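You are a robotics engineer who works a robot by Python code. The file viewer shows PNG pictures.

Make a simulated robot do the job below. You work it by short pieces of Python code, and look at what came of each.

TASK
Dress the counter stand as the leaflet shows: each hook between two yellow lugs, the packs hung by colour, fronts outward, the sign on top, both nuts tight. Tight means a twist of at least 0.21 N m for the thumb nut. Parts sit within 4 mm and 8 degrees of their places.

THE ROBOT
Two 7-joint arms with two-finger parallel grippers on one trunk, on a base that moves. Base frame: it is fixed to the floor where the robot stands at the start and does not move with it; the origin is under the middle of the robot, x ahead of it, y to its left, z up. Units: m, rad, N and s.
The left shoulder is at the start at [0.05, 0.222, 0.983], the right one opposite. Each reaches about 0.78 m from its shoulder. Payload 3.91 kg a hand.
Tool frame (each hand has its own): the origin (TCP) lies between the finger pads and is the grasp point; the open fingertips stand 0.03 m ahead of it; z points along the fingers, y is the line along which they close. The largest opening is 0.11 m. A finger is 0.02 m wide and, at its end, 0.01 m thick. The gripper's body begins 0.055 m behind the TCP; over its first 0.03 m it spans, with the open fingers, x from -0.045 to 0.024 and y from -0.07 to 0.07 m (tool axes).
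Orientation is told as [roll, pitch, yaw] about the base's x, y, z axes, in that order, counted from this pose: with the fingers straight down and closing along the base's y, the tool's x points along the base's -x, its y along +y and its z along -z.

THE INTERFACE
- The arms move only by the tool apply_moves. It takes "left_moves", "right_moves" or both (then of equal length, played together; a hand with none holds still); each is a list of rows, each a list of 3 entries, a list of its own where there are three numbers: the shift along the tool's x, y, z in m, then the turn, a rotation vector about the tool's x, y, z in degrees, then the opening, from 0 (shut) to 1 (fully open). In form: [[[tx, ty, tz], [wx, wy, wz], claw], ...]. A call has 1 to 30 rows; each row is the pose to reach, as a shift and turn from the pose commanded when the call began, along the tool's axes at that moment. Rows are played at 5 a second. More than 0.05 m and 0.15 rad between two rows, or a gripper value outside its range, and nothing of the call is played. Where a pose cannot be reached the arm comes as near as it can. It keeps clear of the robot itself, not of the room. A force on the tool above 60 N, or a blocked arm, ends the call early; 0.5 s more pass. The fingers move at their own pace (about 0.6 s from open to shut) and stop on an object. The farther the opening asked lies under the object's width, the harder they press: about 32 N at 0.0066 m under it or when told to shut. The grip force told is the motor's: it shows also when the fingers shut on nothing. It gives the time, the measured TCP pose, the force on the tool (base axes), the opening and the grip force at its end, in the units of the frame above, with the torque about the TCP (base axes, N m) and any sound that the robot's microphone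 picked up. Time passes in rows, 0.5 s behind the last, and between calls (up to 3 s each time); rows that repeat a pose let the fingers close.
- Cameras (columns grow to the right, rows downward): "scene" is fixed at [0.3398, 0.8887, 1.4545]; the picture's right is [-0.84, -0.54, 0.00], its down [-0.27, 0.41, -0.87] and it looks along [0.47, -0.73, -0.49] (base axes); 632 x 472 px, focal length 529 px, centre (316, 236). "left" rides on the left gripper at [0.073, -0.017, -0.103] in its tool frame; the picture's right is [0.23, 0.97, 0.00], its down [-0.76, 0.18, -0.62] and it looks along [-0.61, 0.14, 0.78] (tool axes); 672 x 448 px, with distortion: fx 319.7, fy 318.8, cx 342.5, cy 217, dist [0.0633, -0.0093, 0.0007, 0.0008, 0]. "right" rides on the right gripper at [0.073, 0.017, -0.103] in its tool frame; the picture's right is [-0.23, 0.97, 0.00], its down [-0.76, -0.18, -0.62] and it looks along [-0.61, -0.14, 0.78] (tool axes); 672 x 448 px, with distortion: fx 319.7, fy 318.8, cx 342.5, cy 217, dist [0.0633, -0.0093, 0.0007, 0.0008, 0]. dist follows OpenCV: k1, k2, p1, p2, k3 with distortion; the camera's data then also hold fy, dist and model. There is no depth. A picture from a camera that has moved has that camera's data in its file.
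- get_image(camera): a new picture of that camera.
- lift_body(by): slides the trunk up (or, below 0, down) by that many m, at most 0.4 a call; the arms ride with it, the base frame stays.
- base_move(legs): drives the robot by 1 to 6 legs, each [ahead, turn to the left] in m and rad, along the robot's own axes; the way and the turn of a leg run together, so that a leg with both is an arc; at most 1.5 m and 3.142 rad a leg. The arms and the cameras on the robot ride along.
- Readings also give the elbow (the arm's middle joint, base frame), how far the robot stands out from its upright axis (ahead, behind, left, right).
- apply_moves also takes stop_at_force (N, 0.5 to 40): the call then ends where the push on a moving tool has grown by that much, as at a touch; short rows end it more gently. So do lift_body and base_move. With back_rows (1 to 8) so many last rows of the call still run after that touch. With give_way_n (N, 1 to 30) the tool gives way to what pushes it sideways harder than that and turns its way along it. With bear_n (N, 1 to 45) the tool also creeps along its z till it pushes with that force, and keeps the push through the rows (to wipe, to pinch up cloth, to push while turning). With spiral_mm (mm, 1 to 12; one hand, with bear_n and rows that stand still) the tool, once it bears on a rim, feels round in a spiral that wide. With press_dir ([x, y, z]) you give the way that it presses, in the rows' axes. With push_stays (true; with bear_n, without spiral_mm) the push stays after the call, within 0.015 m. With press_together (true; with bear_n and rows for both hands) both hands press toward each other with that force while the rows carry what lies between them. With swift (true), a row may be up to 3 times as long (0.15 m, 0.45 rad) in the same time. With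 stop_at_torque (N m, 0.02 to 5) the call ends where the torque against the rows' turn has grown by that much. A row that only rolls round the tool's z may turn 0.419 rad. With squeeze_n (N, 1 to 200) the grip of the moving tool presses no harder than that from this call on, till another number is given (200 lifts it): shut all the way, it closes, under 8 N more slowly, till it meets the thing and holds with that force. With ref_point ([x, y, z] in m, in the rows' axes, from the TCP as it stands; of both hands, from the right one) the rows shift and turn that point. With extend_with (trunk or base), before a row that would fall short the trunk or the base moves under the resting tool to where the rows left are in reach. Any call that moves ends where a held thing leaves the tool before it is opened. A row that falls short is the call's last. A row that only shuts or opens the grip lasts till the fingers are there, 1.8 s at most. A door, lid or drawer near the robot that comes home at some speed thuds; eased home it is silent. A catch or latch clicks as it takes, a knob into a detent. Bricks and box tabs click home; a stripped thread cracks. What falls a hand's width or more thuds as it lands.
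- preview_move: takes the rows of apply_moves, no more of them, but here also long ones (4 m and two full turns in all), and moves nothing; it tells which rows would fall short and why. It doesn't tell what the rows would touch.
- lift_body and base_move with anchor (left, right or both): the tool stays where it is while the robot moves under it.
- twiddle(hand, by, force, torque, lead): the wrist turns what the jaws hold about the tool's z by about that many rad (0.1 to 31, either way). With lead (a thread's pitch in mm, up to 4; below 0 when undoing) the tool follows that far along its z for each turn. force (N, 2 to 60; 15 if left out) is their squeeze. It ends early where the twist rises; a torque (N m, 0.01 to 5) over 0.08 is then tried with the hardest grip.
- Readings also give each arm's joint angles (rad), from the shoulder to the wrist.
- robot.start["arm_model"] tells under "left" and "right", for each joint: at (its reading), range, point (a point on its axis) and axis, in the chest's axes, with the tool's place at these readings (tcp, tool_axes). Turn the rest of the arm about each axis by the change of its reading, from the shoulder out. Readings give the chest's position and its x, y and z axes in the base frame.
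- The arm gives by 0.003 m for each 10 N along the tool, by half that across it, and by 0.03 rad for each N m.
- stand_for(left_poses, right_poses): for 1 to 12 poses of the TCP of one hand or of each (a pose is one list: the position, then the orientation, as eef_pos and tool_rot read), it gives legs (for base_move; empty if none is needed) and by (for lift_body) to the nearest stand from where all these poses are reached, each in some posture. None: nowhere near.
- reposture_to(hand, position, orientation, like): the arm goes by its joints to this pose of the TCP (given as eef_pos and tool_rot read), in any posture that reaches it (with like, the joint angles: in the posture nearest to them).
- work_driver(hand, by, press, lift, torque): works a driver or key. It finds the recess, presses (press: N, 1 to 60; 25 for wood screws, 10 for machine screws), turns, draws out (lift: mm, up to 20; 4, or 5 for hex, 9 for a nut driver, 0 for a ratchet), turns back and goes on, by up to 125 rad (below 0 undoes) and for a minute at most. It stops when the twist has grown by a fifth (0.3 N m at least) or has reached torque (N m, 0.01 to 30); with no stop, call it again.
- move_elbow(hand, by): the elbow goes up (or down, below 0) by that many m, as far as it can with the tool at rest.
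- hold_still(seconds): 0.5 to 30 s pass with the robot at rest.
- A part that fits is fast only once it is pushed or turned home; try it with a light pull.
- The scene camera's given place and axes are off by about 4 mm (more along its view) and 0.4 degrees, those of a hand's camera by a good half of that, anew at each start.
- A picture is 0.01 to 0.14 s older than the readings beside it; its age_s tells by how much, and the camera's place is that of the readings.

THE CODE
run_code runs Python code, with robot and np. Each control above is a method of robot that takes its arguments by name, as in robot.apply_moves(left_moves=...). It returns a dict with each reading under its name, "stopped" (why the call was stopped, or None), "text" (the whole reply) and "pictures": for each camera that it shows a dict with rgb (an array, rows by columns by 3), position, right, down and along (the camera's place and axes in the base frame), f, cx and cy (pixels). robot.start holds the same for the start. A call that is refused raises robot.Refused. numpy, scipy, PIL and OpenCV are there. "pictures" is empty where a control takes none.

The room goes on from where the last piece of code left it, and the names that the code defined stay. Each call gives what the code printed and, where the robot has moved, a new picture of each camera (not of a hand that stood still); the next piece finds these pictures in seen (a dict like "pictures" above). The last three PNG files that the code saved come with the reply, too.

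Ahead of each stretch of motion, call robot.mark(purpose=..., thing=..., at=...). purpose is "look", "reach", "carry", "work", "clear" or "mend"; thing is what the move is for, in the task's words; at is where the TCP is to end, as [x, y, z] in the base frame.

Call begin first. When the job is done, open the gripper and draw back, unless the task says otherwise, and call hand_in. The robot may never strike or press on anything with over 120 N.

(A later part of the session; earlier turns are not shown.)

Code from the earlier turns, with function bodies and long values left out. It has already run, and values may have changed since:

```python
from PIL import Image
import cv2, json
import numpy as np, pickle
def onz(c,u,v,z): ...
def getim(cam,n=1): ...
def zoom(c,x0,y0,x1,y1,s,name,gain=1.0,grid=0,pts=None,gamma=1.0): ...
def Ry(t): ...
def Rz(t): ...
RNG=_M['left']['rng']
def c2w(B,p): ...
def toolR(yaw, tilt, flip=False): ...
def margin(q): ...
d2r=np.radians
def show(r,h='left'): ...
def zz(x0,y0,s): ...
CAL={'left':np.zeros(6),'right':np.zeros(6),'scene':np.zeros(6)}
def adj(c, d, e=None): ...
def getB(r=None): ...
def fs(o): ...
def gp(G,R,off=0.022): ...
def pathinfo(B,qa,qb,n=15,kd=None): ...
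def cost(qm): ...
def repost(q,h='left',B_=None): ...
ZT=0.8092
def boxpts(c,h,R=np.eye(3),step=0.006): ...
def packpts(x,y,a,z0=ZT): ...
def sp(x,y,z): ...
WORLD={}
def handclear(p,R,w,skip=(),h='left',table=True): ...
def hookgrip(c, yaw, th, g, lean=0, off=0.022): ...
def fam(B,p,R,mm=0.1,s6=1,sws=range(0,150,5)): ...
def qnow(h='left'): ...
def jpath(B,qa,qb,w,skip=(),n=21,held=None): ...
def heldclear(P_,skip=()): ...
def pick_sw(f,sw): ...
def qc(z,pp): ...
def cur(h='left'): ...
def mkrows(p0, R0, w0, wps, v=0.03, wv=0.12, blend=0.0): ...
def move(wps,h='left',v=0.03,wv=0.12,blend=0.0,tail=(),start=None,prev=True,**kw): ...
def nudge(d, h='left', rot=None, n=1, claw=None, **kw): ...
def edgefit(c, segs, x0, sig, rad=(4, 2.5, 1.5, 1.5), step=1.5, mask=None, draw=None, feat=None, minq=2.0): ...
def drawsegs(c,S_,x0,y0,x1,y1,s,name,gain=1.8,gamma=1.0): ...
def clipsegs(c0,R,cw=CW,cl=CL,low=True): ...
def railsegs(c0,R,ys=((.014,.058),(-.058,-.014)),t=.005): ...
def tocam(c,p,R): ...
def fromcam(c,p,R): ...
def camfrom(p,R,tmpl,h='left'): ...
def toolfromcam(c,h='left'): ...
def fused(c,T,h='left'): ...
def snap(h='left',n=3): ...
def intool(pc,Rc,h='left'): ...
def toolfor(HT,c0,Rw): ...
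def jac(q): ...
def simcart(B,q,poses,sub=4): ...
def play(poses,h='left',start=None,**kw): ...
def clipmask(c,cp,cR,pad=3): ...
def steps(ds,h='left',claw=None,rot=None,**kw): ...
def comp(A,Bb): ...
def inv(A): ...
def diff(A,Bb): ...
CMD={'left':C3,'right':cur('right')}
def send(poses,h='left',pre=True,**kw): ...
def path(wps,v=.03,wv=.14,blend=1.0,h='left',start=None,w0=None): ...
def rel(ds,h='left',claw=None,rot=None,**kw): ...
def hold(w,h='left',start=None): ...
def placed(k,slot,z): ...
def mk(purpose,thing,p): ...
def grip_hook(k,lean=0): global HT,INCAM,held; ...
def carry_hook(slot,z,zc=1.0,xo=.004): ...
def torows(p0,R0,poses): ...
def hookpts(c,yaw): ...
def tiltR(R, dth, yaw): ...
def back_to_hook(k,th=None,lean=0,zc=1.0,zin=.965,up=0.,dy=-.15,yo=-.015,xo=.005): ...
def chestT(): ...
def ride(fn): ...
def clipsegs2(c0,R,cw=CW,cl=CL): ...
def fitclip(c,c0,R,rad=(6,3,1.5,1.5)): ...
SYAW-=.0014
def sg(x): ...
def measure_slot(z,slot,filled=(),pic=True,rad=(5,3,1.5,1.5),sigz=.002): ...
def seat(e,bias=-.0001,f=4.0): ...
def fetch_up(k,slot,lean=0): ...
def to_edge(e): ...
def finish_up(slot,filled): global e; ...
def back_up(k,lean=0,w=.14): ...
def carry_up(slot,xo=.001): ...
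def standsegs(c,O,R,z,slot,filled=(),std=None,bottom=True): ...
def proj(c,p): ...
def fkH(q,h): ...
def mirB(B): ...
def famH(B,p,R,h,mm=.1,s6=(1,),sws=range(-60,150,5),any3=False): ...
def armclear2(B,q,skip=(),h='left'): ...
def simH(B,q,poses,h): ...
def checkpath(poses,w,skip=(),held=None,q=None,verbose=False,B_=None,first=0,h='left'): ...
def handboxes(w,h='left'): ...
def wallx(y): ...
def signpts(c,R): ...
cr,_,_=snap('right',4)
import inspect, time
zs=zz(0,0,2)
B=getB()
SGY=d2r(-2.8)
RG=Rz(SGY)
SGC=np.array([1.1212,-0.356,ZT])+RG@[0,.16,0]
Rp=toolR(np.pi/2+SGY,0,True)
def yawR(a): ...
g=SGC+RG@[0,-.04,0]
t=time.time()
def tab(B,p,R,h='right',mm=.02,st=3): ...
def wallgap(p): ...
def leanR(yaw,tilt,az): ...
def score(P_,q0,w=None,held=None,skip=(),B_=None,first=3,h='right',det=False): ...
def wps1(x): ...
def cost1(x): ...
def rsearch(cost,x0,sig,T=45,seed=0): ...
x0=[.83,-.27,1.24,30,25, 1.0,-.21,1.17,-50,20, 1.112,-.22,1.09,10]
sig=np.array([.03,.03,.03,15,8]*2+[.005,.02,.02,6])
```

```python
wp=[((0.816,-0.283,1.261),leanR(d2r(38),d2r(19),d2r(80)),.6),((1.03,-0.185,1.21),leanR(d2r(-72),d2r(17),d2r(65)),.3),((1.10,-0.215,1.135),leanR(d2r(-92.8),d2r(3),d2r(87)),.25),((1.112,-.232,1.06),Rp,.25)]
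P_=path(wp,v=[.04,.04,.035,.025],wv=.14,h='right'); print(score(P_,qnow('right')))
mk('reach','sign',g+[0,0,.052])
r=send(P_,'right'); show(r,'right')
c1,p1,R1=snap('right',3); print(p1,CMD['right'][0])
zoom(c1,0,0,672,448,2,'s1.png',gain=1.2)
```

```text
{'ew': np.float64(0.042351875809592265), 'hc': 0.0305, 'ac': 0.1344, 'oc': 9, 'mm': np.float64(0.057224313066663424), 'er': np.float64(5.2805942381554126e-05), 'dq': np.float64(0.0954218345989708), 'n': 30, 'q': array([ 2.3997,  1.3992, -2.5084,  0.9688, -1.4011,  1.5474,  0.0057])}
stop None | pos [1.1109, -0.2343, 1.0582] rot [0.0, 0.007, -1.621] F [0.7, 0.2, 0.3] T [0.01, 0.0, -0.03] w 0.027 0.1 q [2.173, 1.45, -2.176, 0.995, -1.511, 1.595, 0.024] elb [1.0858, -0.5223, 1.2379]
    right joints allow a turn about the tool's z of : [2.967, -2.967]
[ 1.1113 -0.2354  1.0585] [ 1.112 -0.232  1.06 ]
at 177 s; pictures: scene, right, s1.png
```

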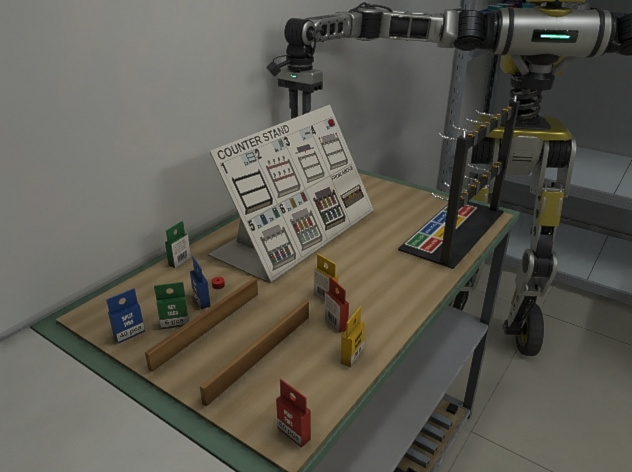

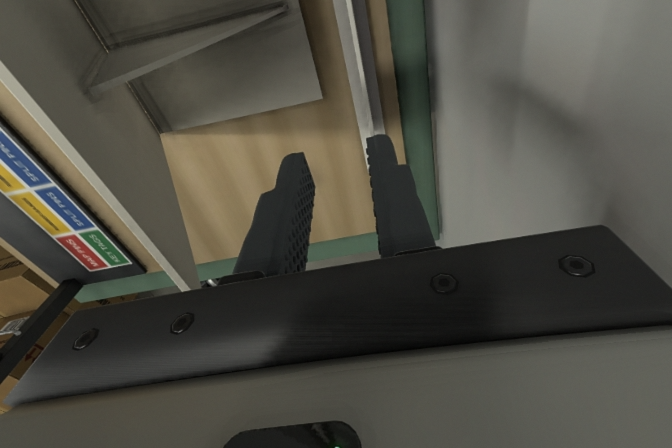

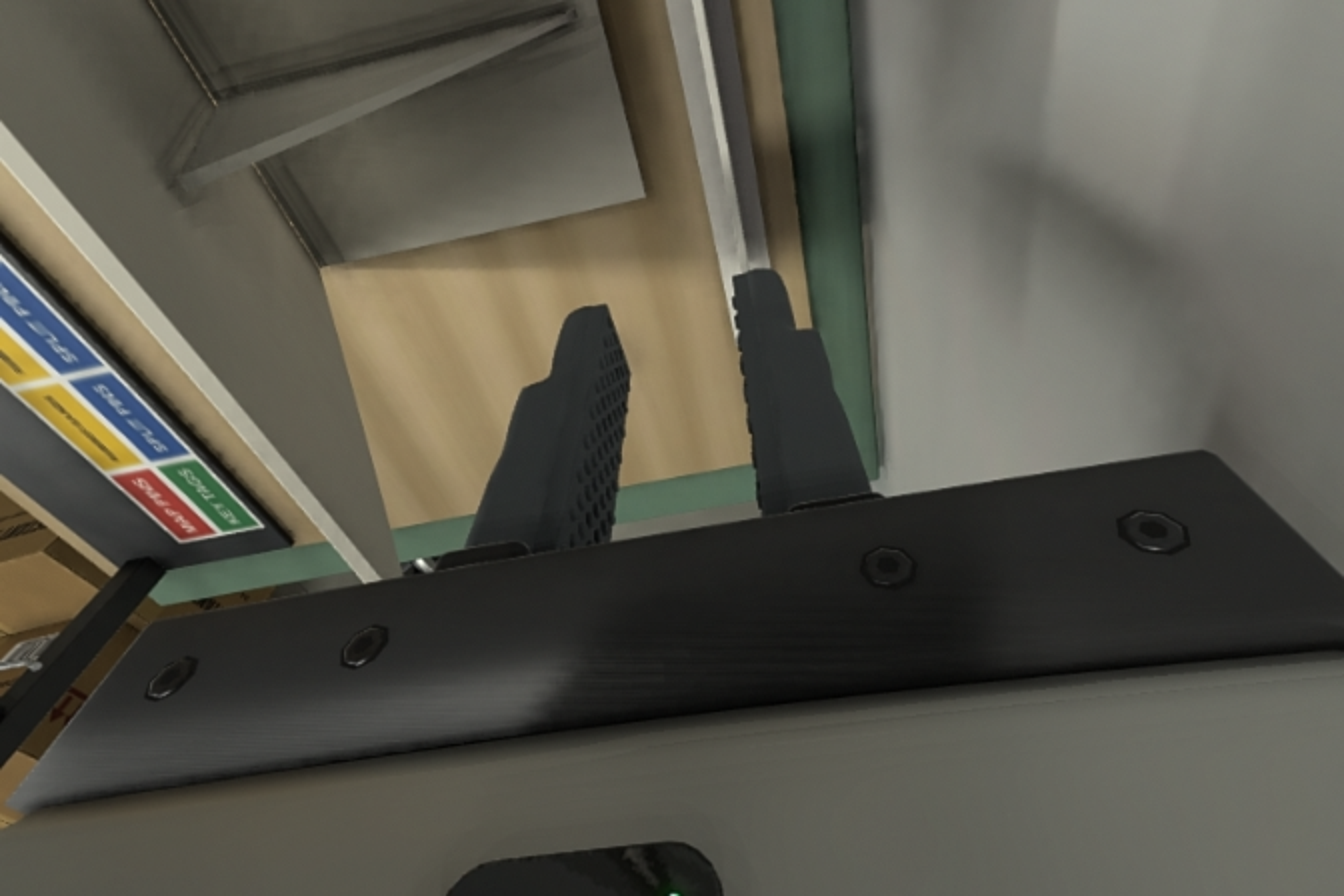

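```python
def signsegs(O,R,y0,y1,H=.066,t=.003,th=.003,off=0,W=.015):
    f=lambda x,y,z: O+R@[x,y,z]
    return [(f(-W,y0,t),f(-W,y1,t),0),(f(W,y0,t),f(W,y1,t),0),(f(off-th/2,y0,H),f(off-th/2,y1,H),0),(f(off+th/2,y0,H),f(off+th/2,y1,H),0)]
drawsegs(c1,signsegs(SGC,RG,-.175,.06),310,0,420,180,6,'s1.png',gain=1.3)
zoom(c1,310,0,420,180,6,'s2.png',gain=1.3)
for u in [(850,0),(865,250),(878,478),(645,197),(320,266)]: print(u,np.round(onz(c1,*zs(*u),ZT),4))
print(proj(c1,np.array([[1.0125,-.357,.825],[1.1212,-.356,.812]]))*2)
```

```text
(850, 0) [ 1.196  -0.2139  0.8092]
(865, 250) [ 1.191  -0.3323  0.8092]
(878, 478) [ 1.181  -0.5109  0.8092]
(645, 197) [ 1.0806 -0.2692  0.8092]
(320, 266) [ 0.8903 -0.2562  0.8092]
[[583.5966 373.7018]
 [752.4245 318.7657]]
at 177 s; pictures: s1.png, s2.png
```

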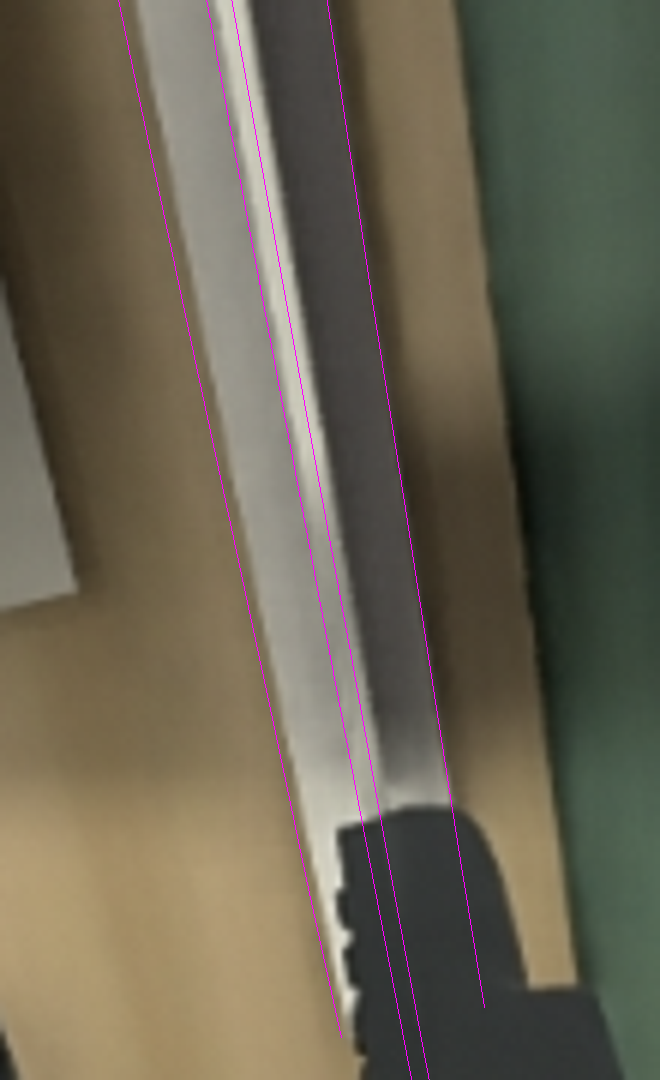

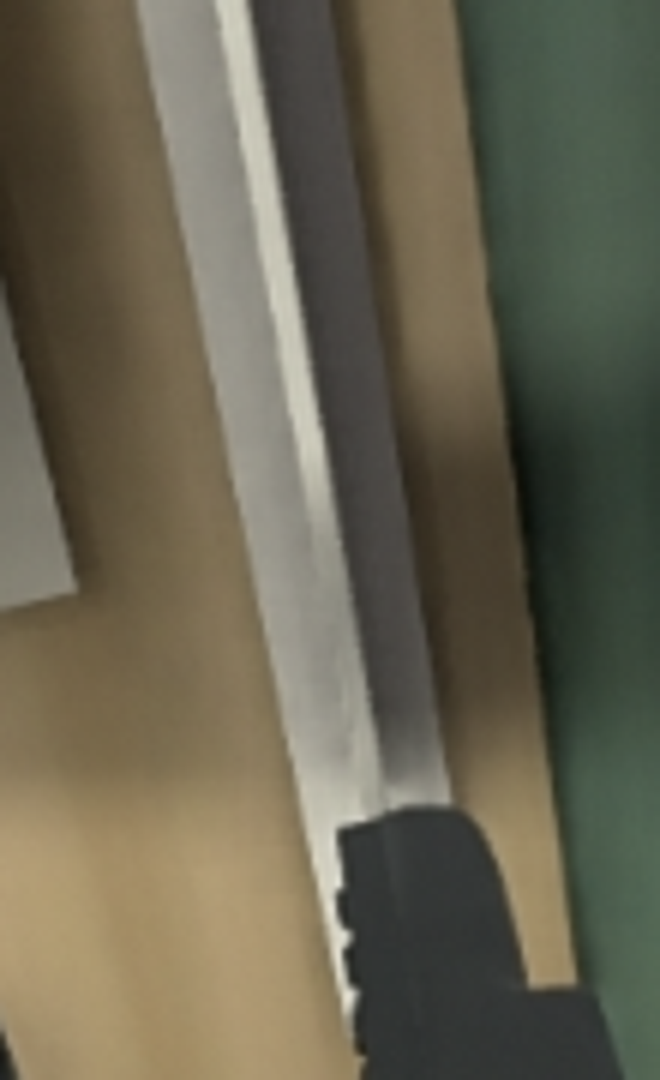

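```python
SGC=SGC+[.001,0,0]; g=SGC+RG@[0,-.04,0]
P_=path([((g[0]-.002,g[1]+.002,1.01),Rp,.4),((g[0]+.0005,g[1]+.002,.962),Rp,.42)],v=.025,h='right'); print(score(P_,qnow('right'),first=0))
r=send(P_,'right'); show(r,'right')
c2,p2,R2=snap('right',4); print(p2,CMD['right'][0])
zoom(c2,0,0,672,448,2,'s1.png',gain=1.2)
zoom(c2,300,0,420,270,4.5,'s2.png',gain=1.3)
```

```text
{'ew': np.float64(0.04076246517171339), 'hc': 0.0193, 'ac': 0.0621, 'oc': 9, 'mm': np.float64(0.2835843629615131), 'er': np.float64(8.896312997384717e-08), 'dq': np.float64(0.07275339572617368), 'n': 5, 'q': array([ 1.8746,  1.3979, -2.282 ,  0.8787, -1.2593,  1.2924, -0.0817])}
stop None | pos [1.1307, -0.2342, 0.9592] rot [-0.002, 0.003, -1.622] F [-0.1, -0.9, 1.0] T [0.04, 0.02, -0.01] w 0.0458 0.1 q [1.759, 1.412, -2.126, 0.874, -1.304, 1.309, -0.079] elb [1.0738, -0.5096, 1.2182]
    right joints allow a turn about the tool's z of : [2.967, -2.793]
[ 1.1306 -0.2357  0.9589] [ 1.1286 -0.2341  0.962 ]
at 179 s; pictures: scene, right, s1.png, s2.png
```

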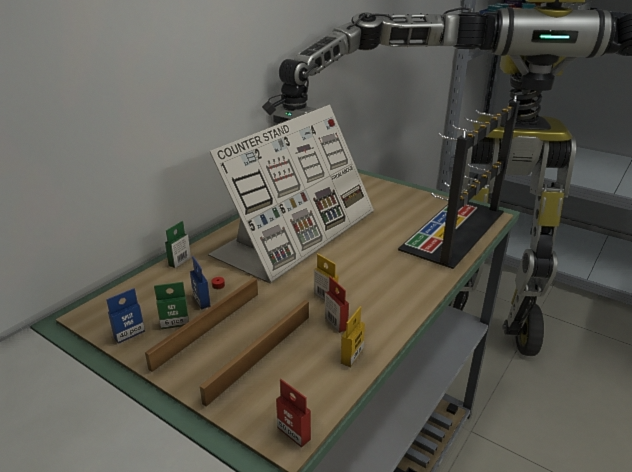

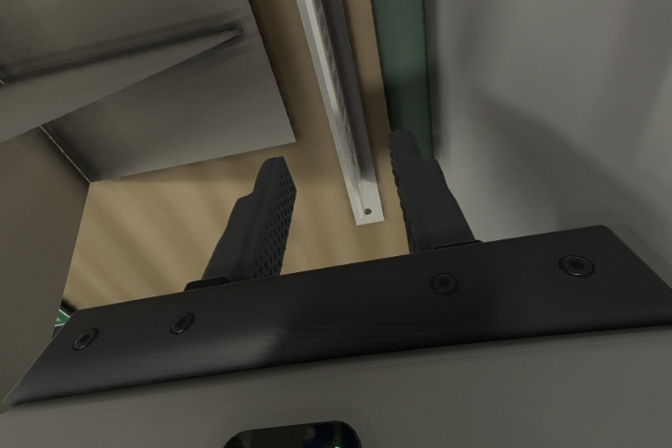

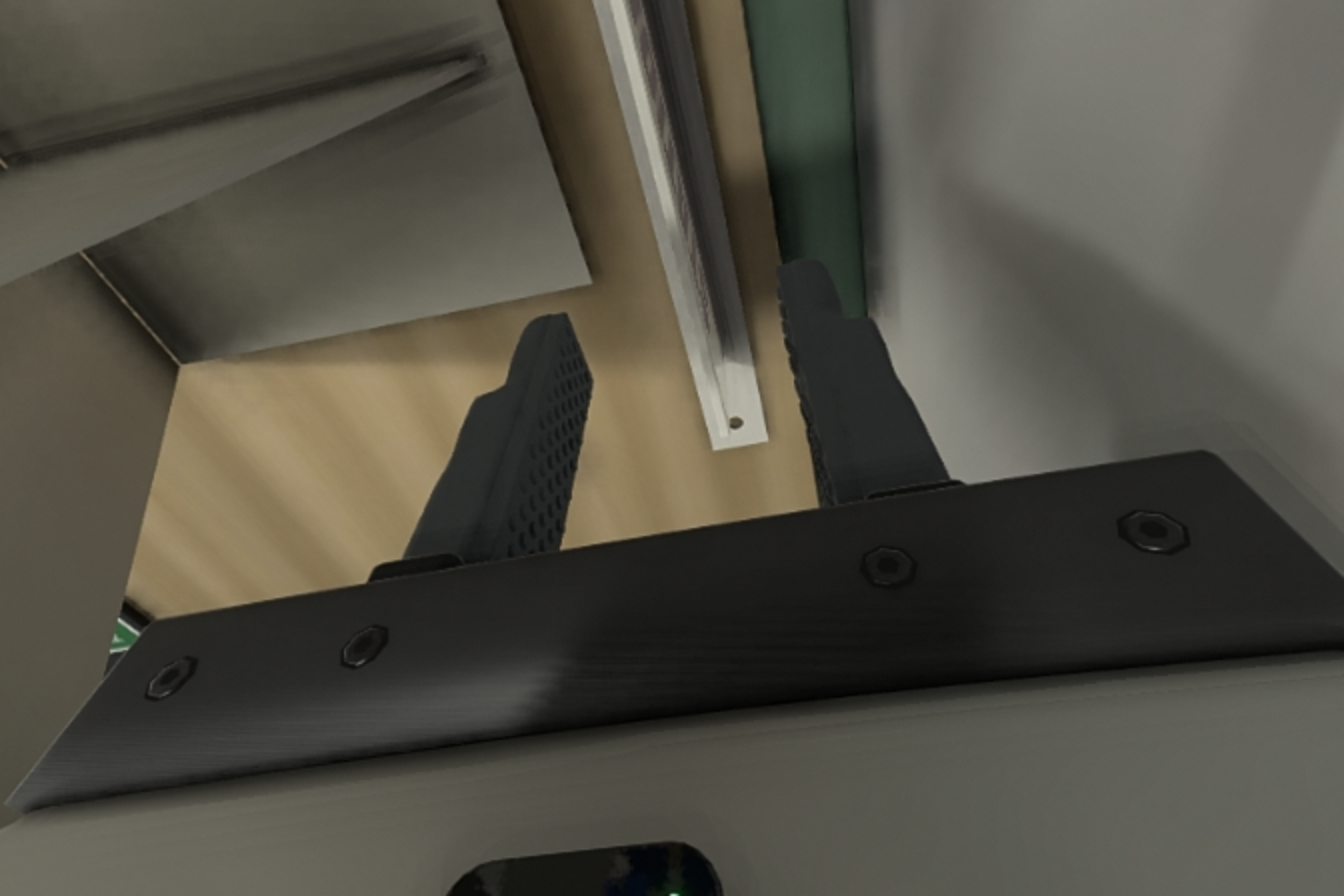

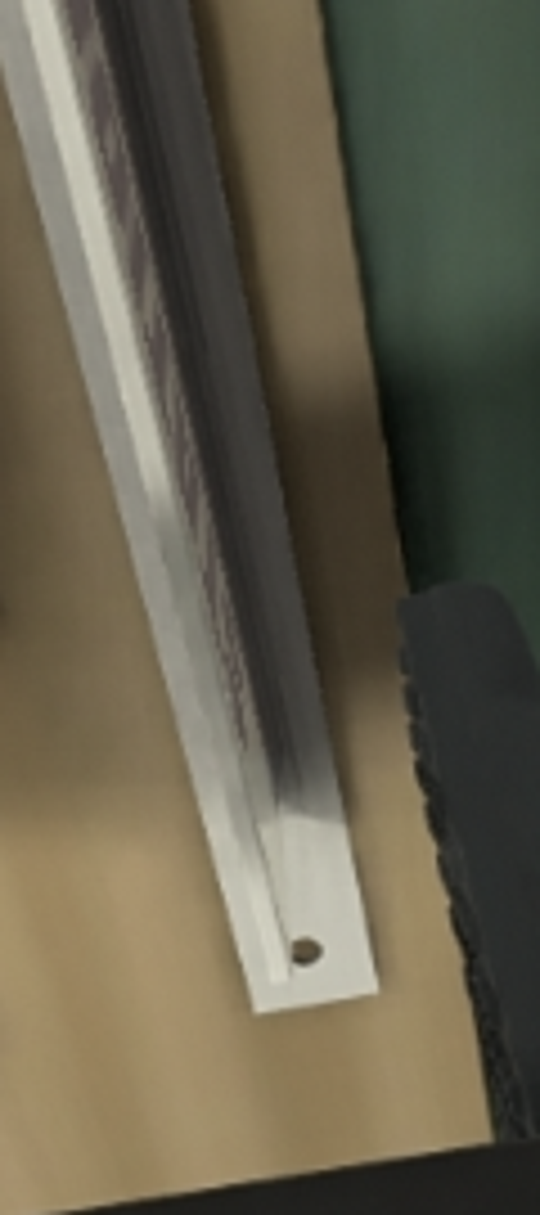

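```python
c2,p2,R2=snap('right',8)
z4=zz(300,0,4.5)
for n,u,z in [('hole',(304,950),ZT+.003),('c1',(254,1014),ZT+.003),('c2',(379,993),ZT+.003),('topend',(281,983),ZT+.066),('foot',(280,815),ZT+.003)]:
    p=onz(c2,*z4(*u),z); print(n,np.round(p,4),np.round(RG.T@(p-SGC),4))
def sg1(x):
    O=SGC+[x[0],x[1],0]; R=Rz(SGY+x[2]); f=lambda a,b,z:O+R@[a,b,z]; W=x[3]; th=x[4]; H=x[5]; t=.003
    return [(f(-W,-.17,t),f(-W,.0,t),0),(f(W,-.17,t),f(W,-.11,t),0),(f(W,-.09,t),f(W,0,t),0),(f(-th,-.01,H),f(-th,.02,H),0),(f(th,-.05,H),f(th,.02,H),0),(f(-.011,-.174,t),f(.011,-.174,t),0)]
x,info=edgefit(c2,sg1,[0,0,0,.014,.002,.066],[.003,.003,.02,.002,.001,.003],rad=(2.5,1.5,1.5)); print(np.round(x,4),info)
drawsegs(c2,sg1(x),290,0,410,240,5,'s1.png',gain=1.3)
def rect(c,O,ex,ey,w,h,s=.0004,gain=1.5):
    a=np.arange(-w/2,w/2,s); b=np.arange(h,0,-s); P=O+a[None,:,None]*ex+b[:,None,None]*ey
    U=proj(c,P.reshape(-1,3)).reshape(len(b),len(a),2).astype(np.float32)
    return np.clip(cv2.remap(np.asarray(c['rgb'],np.float32),U[...,0],U[...,1],cv2.INTER_CUBIC)*gain,0,255).astype(np.uint8)
import cv2
O=SGC+[x[0],x[1],0]; R_=Rz(SGY+x[2])
A=rect(c2,O+R_@[x[4],0,0],R_[:,1],np.array([0,0,1.]),.26,.075,.00025,2.0)
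Bq=rect(cr,O+R_@[-x[4]-.001,0,0],-R_[:,1],np.array([0,0,1.]),.26,.075,.00025,1.5)
Image.fromarray(np.vstack([A,Bq])).save('s2.png')
```

```text
hole [ 1.1227 -0.3555  0.8122] [ 0.0005 -0.1595  0.003 ]
c1 [ 1.1076 -0.3702  0.8122] [-0.0138 -0.1749  0.003 ]
c2 [ 1.136  -0.372   0.8122] [ 0.0145 -0.1753  0.003 ]
topend [ 1.125  -0.3132  0.8752] [ 0.0007 -0.1172  0.066 ]
foot [ 1.1261 -0.3205  0.8122] [ 0.0022 -0.1243  0.003 ]
[ 0.0012 -0.0013 -0.0042  0.0141  0.0017  0.0655] {'n': 261, 'rms': 0.12, 'per': [(0, 60, 0.0), (1, 35, -0.06), (2, 60, 0.02), (3, 45, 0.02), (4, 47, 0.01), (5, 14, -0.01)]}
at 179 s; pictures: s1.png, s2.png
```

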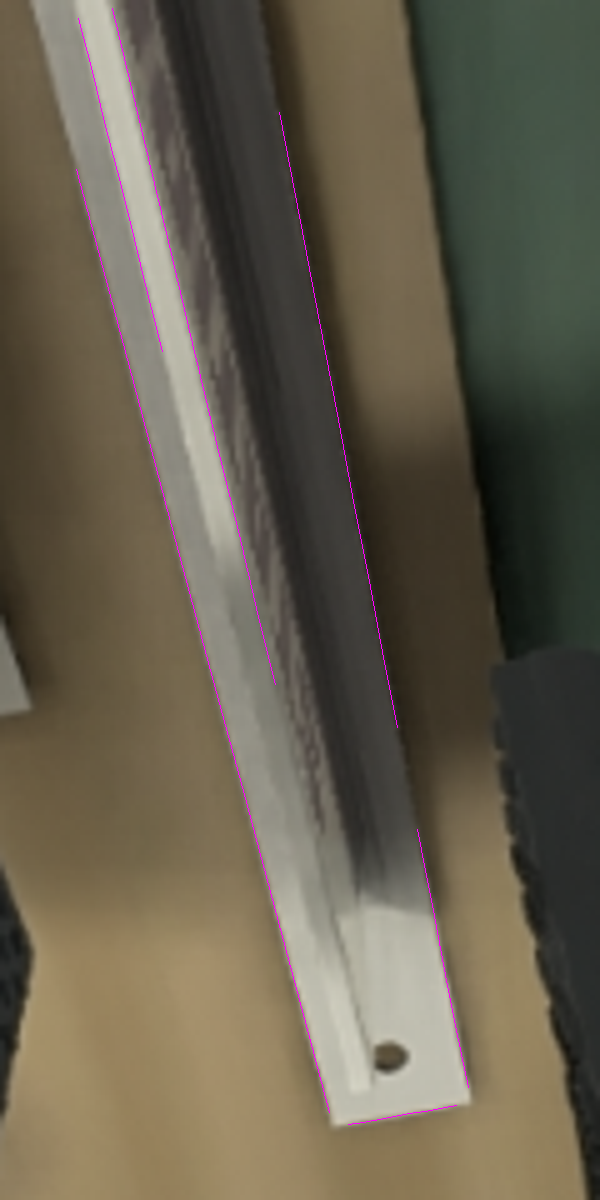

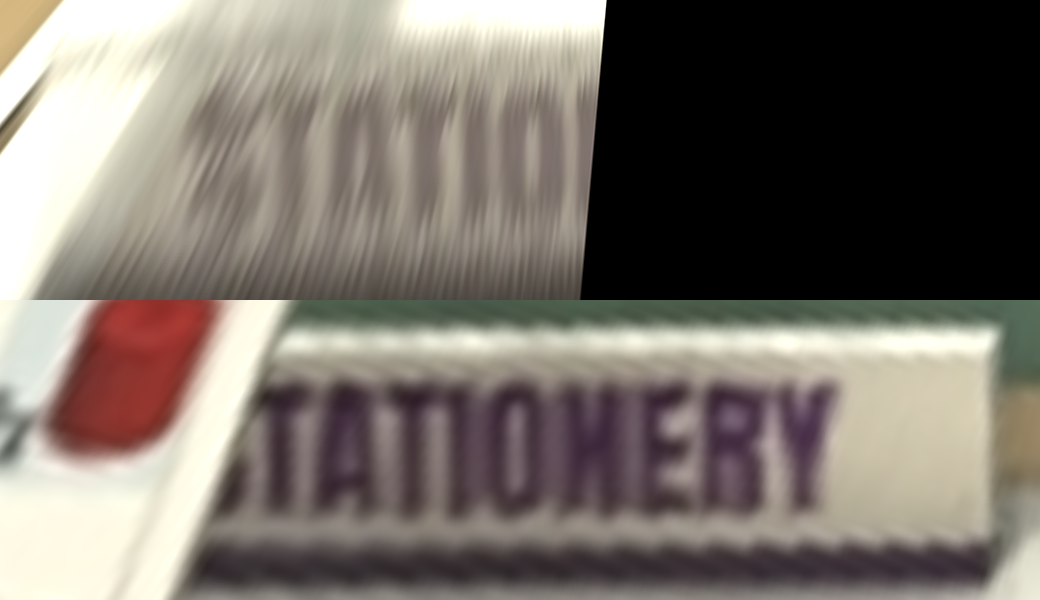

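```python
SGY=SGY+x[2]; RG=Rz(SGY); SGC=np.array([1.1227,-0.3555,ZT])+RG@[0,.16,0]; WORLD['sign']=signpts(SGC,RG)
g=SGC+RG@[0,-.04,0]; Rp=toolR(np.pi/2+SGY,0,True); print(g,np.degrees(SGY))
P_=path([((g[0]-.0012,g[1]+.001,.90),Rp,.2),((g[0]-.0012,g[1]+.001,.8615),Rp,.14)],v=[.025,.015],h='right'); print(score(P_,qnow('right'),first=0,skip=('sign',)))
r=send(P_,'right'); show(r,'right')
c3,p3,R3=snap('right',6); print(p3,CMD['right'][0])
zoom(c3,0,0,672,448,2,'s1.png',gain=1.5)
print('sign in tool',np.round((SGC-p3)@R3,4))
```

```text
[ 1.1291 -0.2357  0.8092] -3.042694576995591
{'ew': np.float64(0.05166772966394634), 'hc': 0.0195, 'ac': 0.0222, 'oc': 9, 'mm': np.float64(0.4044965611845348), 'er': np.float64(3.884045168213133e-05), 'dq': np.float64(0.07844751503190084), 'n': 6, 'q': array([ 1.3513,  1.237 , -2.1459,  0.6596, -0.9439,  1.0615, -0.2195])}
stop None | pos [1.1288, -0.2358, 0.8597] rot [-0.002, -0.005, -1.619] F [-0.1, 0.1, -0.2] T [-0.01, 0.02, -0.02] w 0.0148 0.0 q [1.326, 1.237, -2.114, 0.649, -0.951, 1.066, -0.229] elb [1.0421, -0.4782, 1.1794]
    right joints allow a turn about the tool's z of : [3.316, -2.793]
[ 1.1284 -0.2366  0.8592] [ 1.1279 -0.2347  0.8615]
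sign in tool [0.0411 0.0009 0.0498]
at 180 s; pictures: scene, right, s1.png
```

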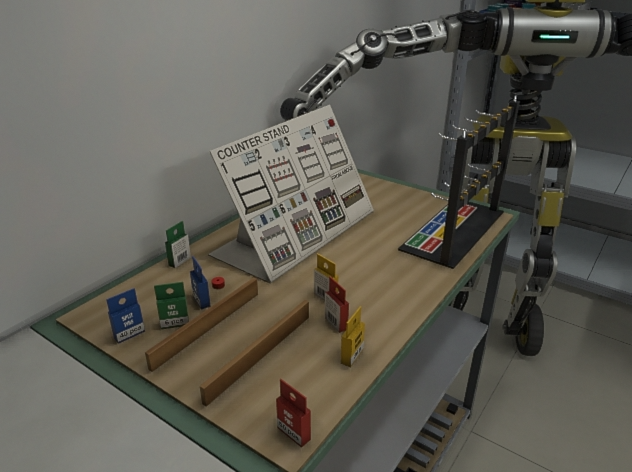

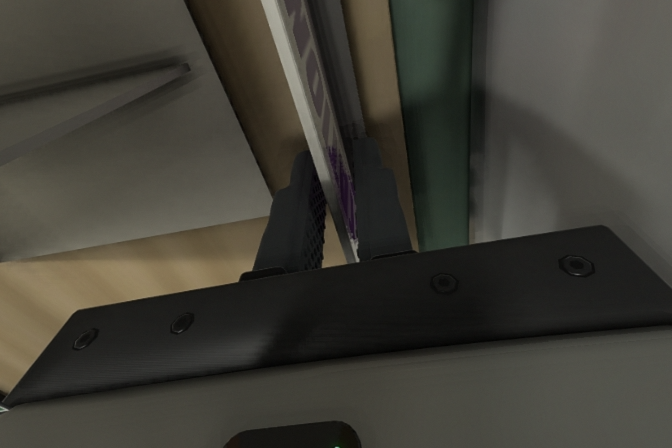

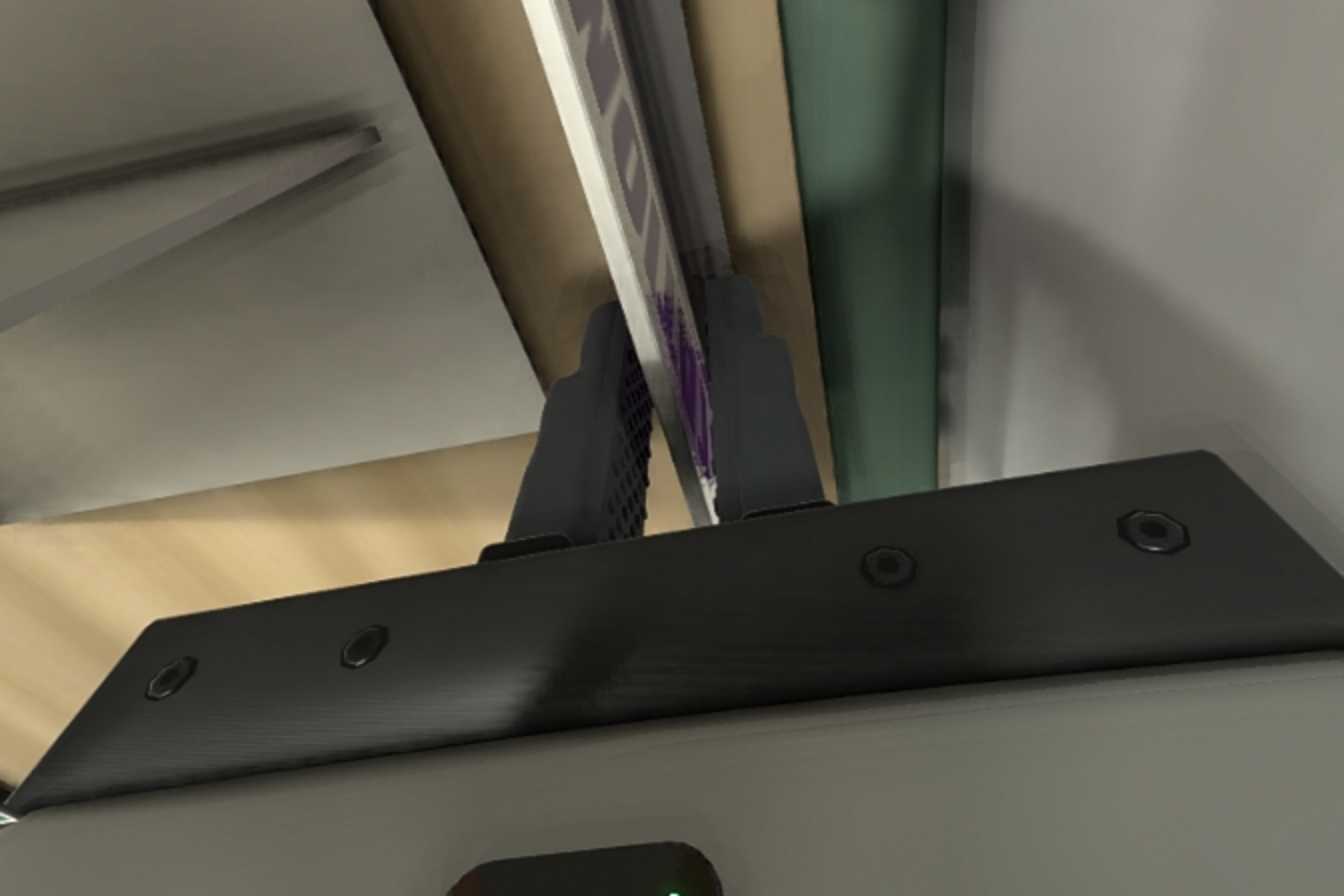

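```python
r=send(hold(0,'right'),'right',pre=False); show(r,'right')
c4,p4,R4=snap('right',6); print(p4)
SGH=(signpts(SGC,RG)-p4)@R4   # sign points in the tool frame
Rs_=toolR(np.pi/2+SYAW,0,True)
def wps2(x):
    return [(CMD['right'][0]+[0,0,.03],Rp,0),(x[0:3],leanR(d2r(-93),d2r(x[3]),d2r(87)),0),(x[4:7],leanR(d2r(-93),d2r(x[7]),d2r(87)),0),(x[8:11],leanR(d2r(-93),d2r(x[11]),d2r(87)),0),(sp(.07,-.041,1.225),Rs_,0)]
for x_ in ([1.122,-.24,1.10,4, 1.085,-.24,1.185,10, .9,-.25,1.22,8],[1.122,-.24,1.10,0, 1.085,-.24,1.185,0, .9,-.25,1.22,0],[1.122,-.23,1.10,8, 1.08,-.21,1.185,14, .9,-.22,1.22,10]):
    P_=path(wps2(np.array(x_)),v=[.02,.04,.04,.04,.04],h='right'); print({k:np.round(v,3) for k,v in score(P_,qnow('right'),held=SGH,skip=('sign',),first=2).items()})
zoom(c4,200,0,460,280,4,'s1.png',gain=1.6)
```

```text
stop None | pos [1.1283, -0.2338, 0.8592] rot [-0.001, 0.0, -1.629] F [-0.2, -0.2, 0.2] T [0.01, 0.01, 0.02] w 0.0033 32.5 q [1.33, 1.239, -2.115, 0.653, -0.955, 1.068, -0.218] elb [1.0423, -0.4768, 1.1802]
    right joints allow a turn about the tool's z of : [3.316, -2.793]
[ 1.1284 -0.2355  0.8596]
{'ew': np.float64(0.027), 'hc': np.float64(0.02), 'ac': np.float64(0.026), 'oc': np.float64(0.043), 'mm': np.float64(0.096), 'er': np.float64(0.0), 'dq': np.float64(0.143), 'n': np.int64(20), 'q': array([ 2.114,  0.82 , -1.699,  1.525, -1.208,  1.856,  1.231])}
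{'ew': np.float64(0.036), 'hc': np.float64(0.02), 'ac': np.float64(0.026), 'oc': np.float64(0.044), 'mm': np.float64(0.013), 'er': np.float64(0.0), 'dq': np.float64(0.14), 'n': np.int64(20), 'q': array([ 2.141,  0.817, -1.738,  1.525, -1.191,  1.839,  1.224])}
{'ew': np.float64(0.026), 'hc': np.float64(0.02), 'ac': np.float64(0.026), 'oc': np.float64(0.034), 'mm': np.float64(0.125), 'er': np.float64(0.0), 'dq': np.float64(0.145), 'n': np.int64(20), 'q': array([ 2.11 ,  0.82 , -1.692,  1.525, -1.211,  1.859,  1.233])}
at 181 s; pictures: scene, right, s1.png
```

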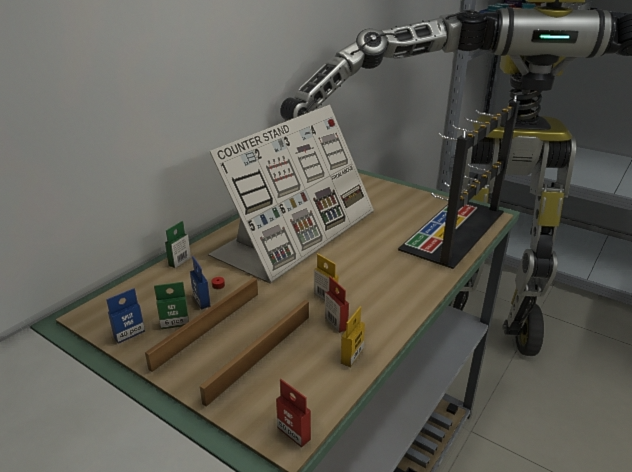

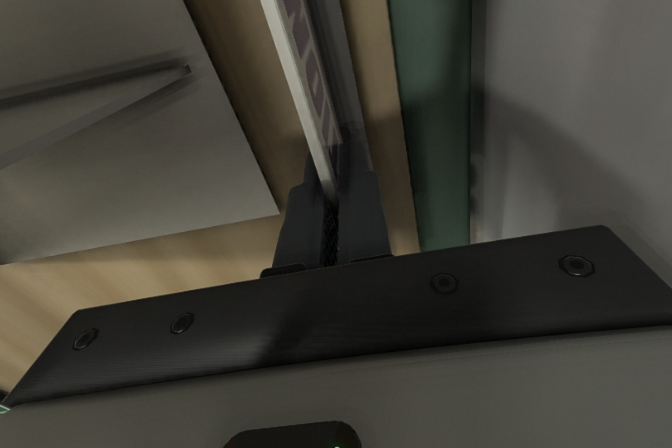

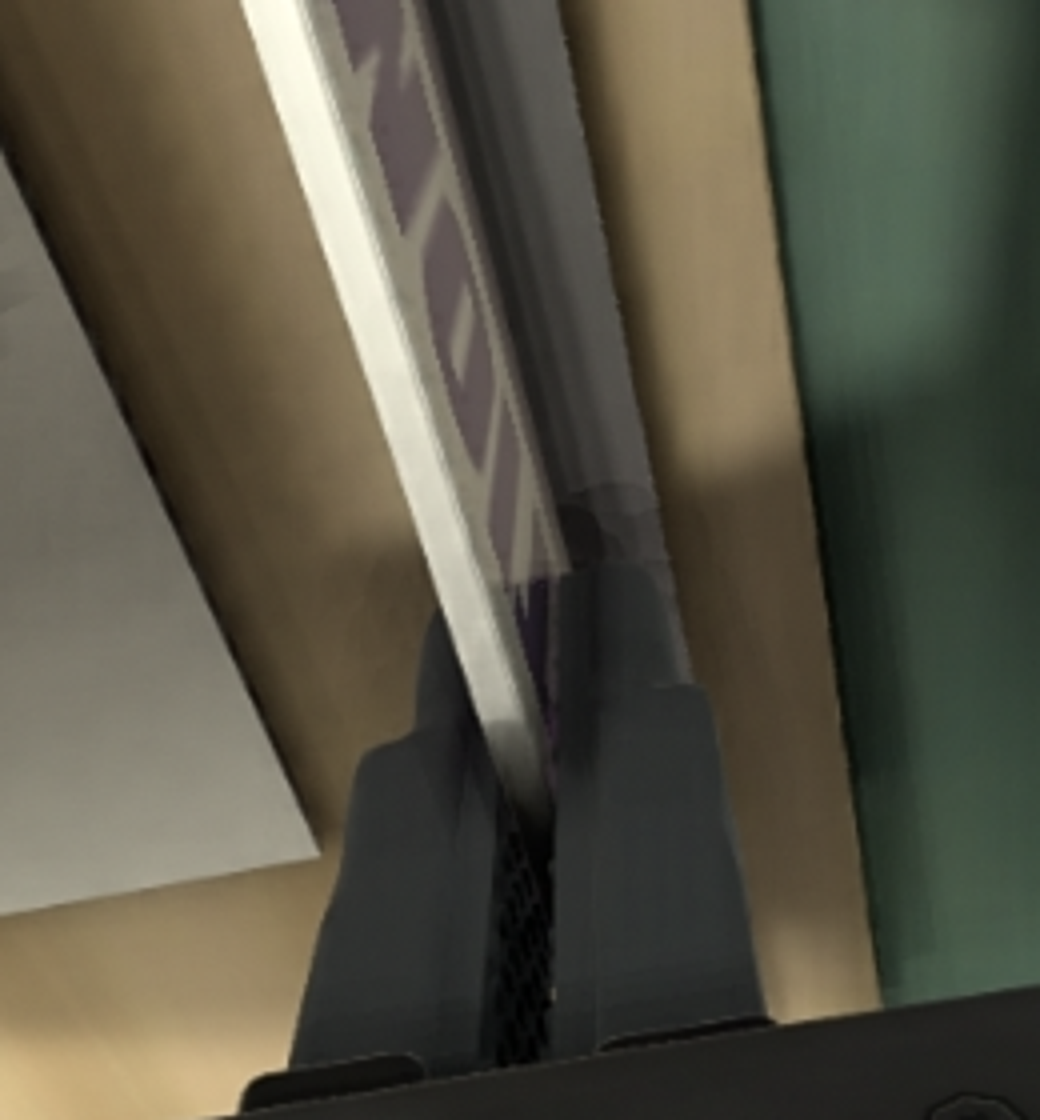

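```python
x_=np.array([1.122,-.238,1.10,1, 1.085,-.235,1.185,5, .9,-.25,1.215,4])
P_=path(wps2(x_),v=[.02,.035,.035,.04,.035],h='right'); print({k:np.round(v,3) for k,v in score(P_,qnow('right'),held=SGH,skip=('sign',),first=2).items()})
mk('carry','sign',sp(0,-.041,1.16))
r=send(P_,'right'); show(r,'right')
c5,p5,R5=snap('right',8); print(p5,CMD['right'][0])
zoom(c5,0,0,672,448,2,'s1.png',gain=1.3)
sc5=adj(getim('scene',8),CAL['scene']); zoom(sc5,400,20,560,200,6,'s2.png',gain=1.5)
```

```text
{'ew': np.float64(0.035), 'hc': np.float64(0.02), 'ac': np.float64(0.026), 'oc': np.float64(0.045), 'mm': np.float64(0.069), 'er': np.float64(0.0), 'dq': np.float64(0.132), 'n': np.int64(21), 'q': array([ 2.139,  0.817, -1.736,  1.525, -1.192,  1.839,  1.225])}
stop None | pos [0.6986, -0.317, 1.2234] rot [0.0, -0.001, -1.623] F [0.8, 0.0, 0.0] T [-0.06, 0.01, 0.01] w 0.0033 32.2 q [2.126, 0.827, -1.721, 1.531, -1.203, 1.843, 1.23] elb [0.9462, -0.441, 1.3292]
    right joints allow a turn about the tool's z of : [1.92, -4.189]
[ 0.6983 -0.3174  1.2229] [ 0.6969 -0.3171  1.225 ]
at 185 s; pictures: scene, right, s1.png, s2.png
```

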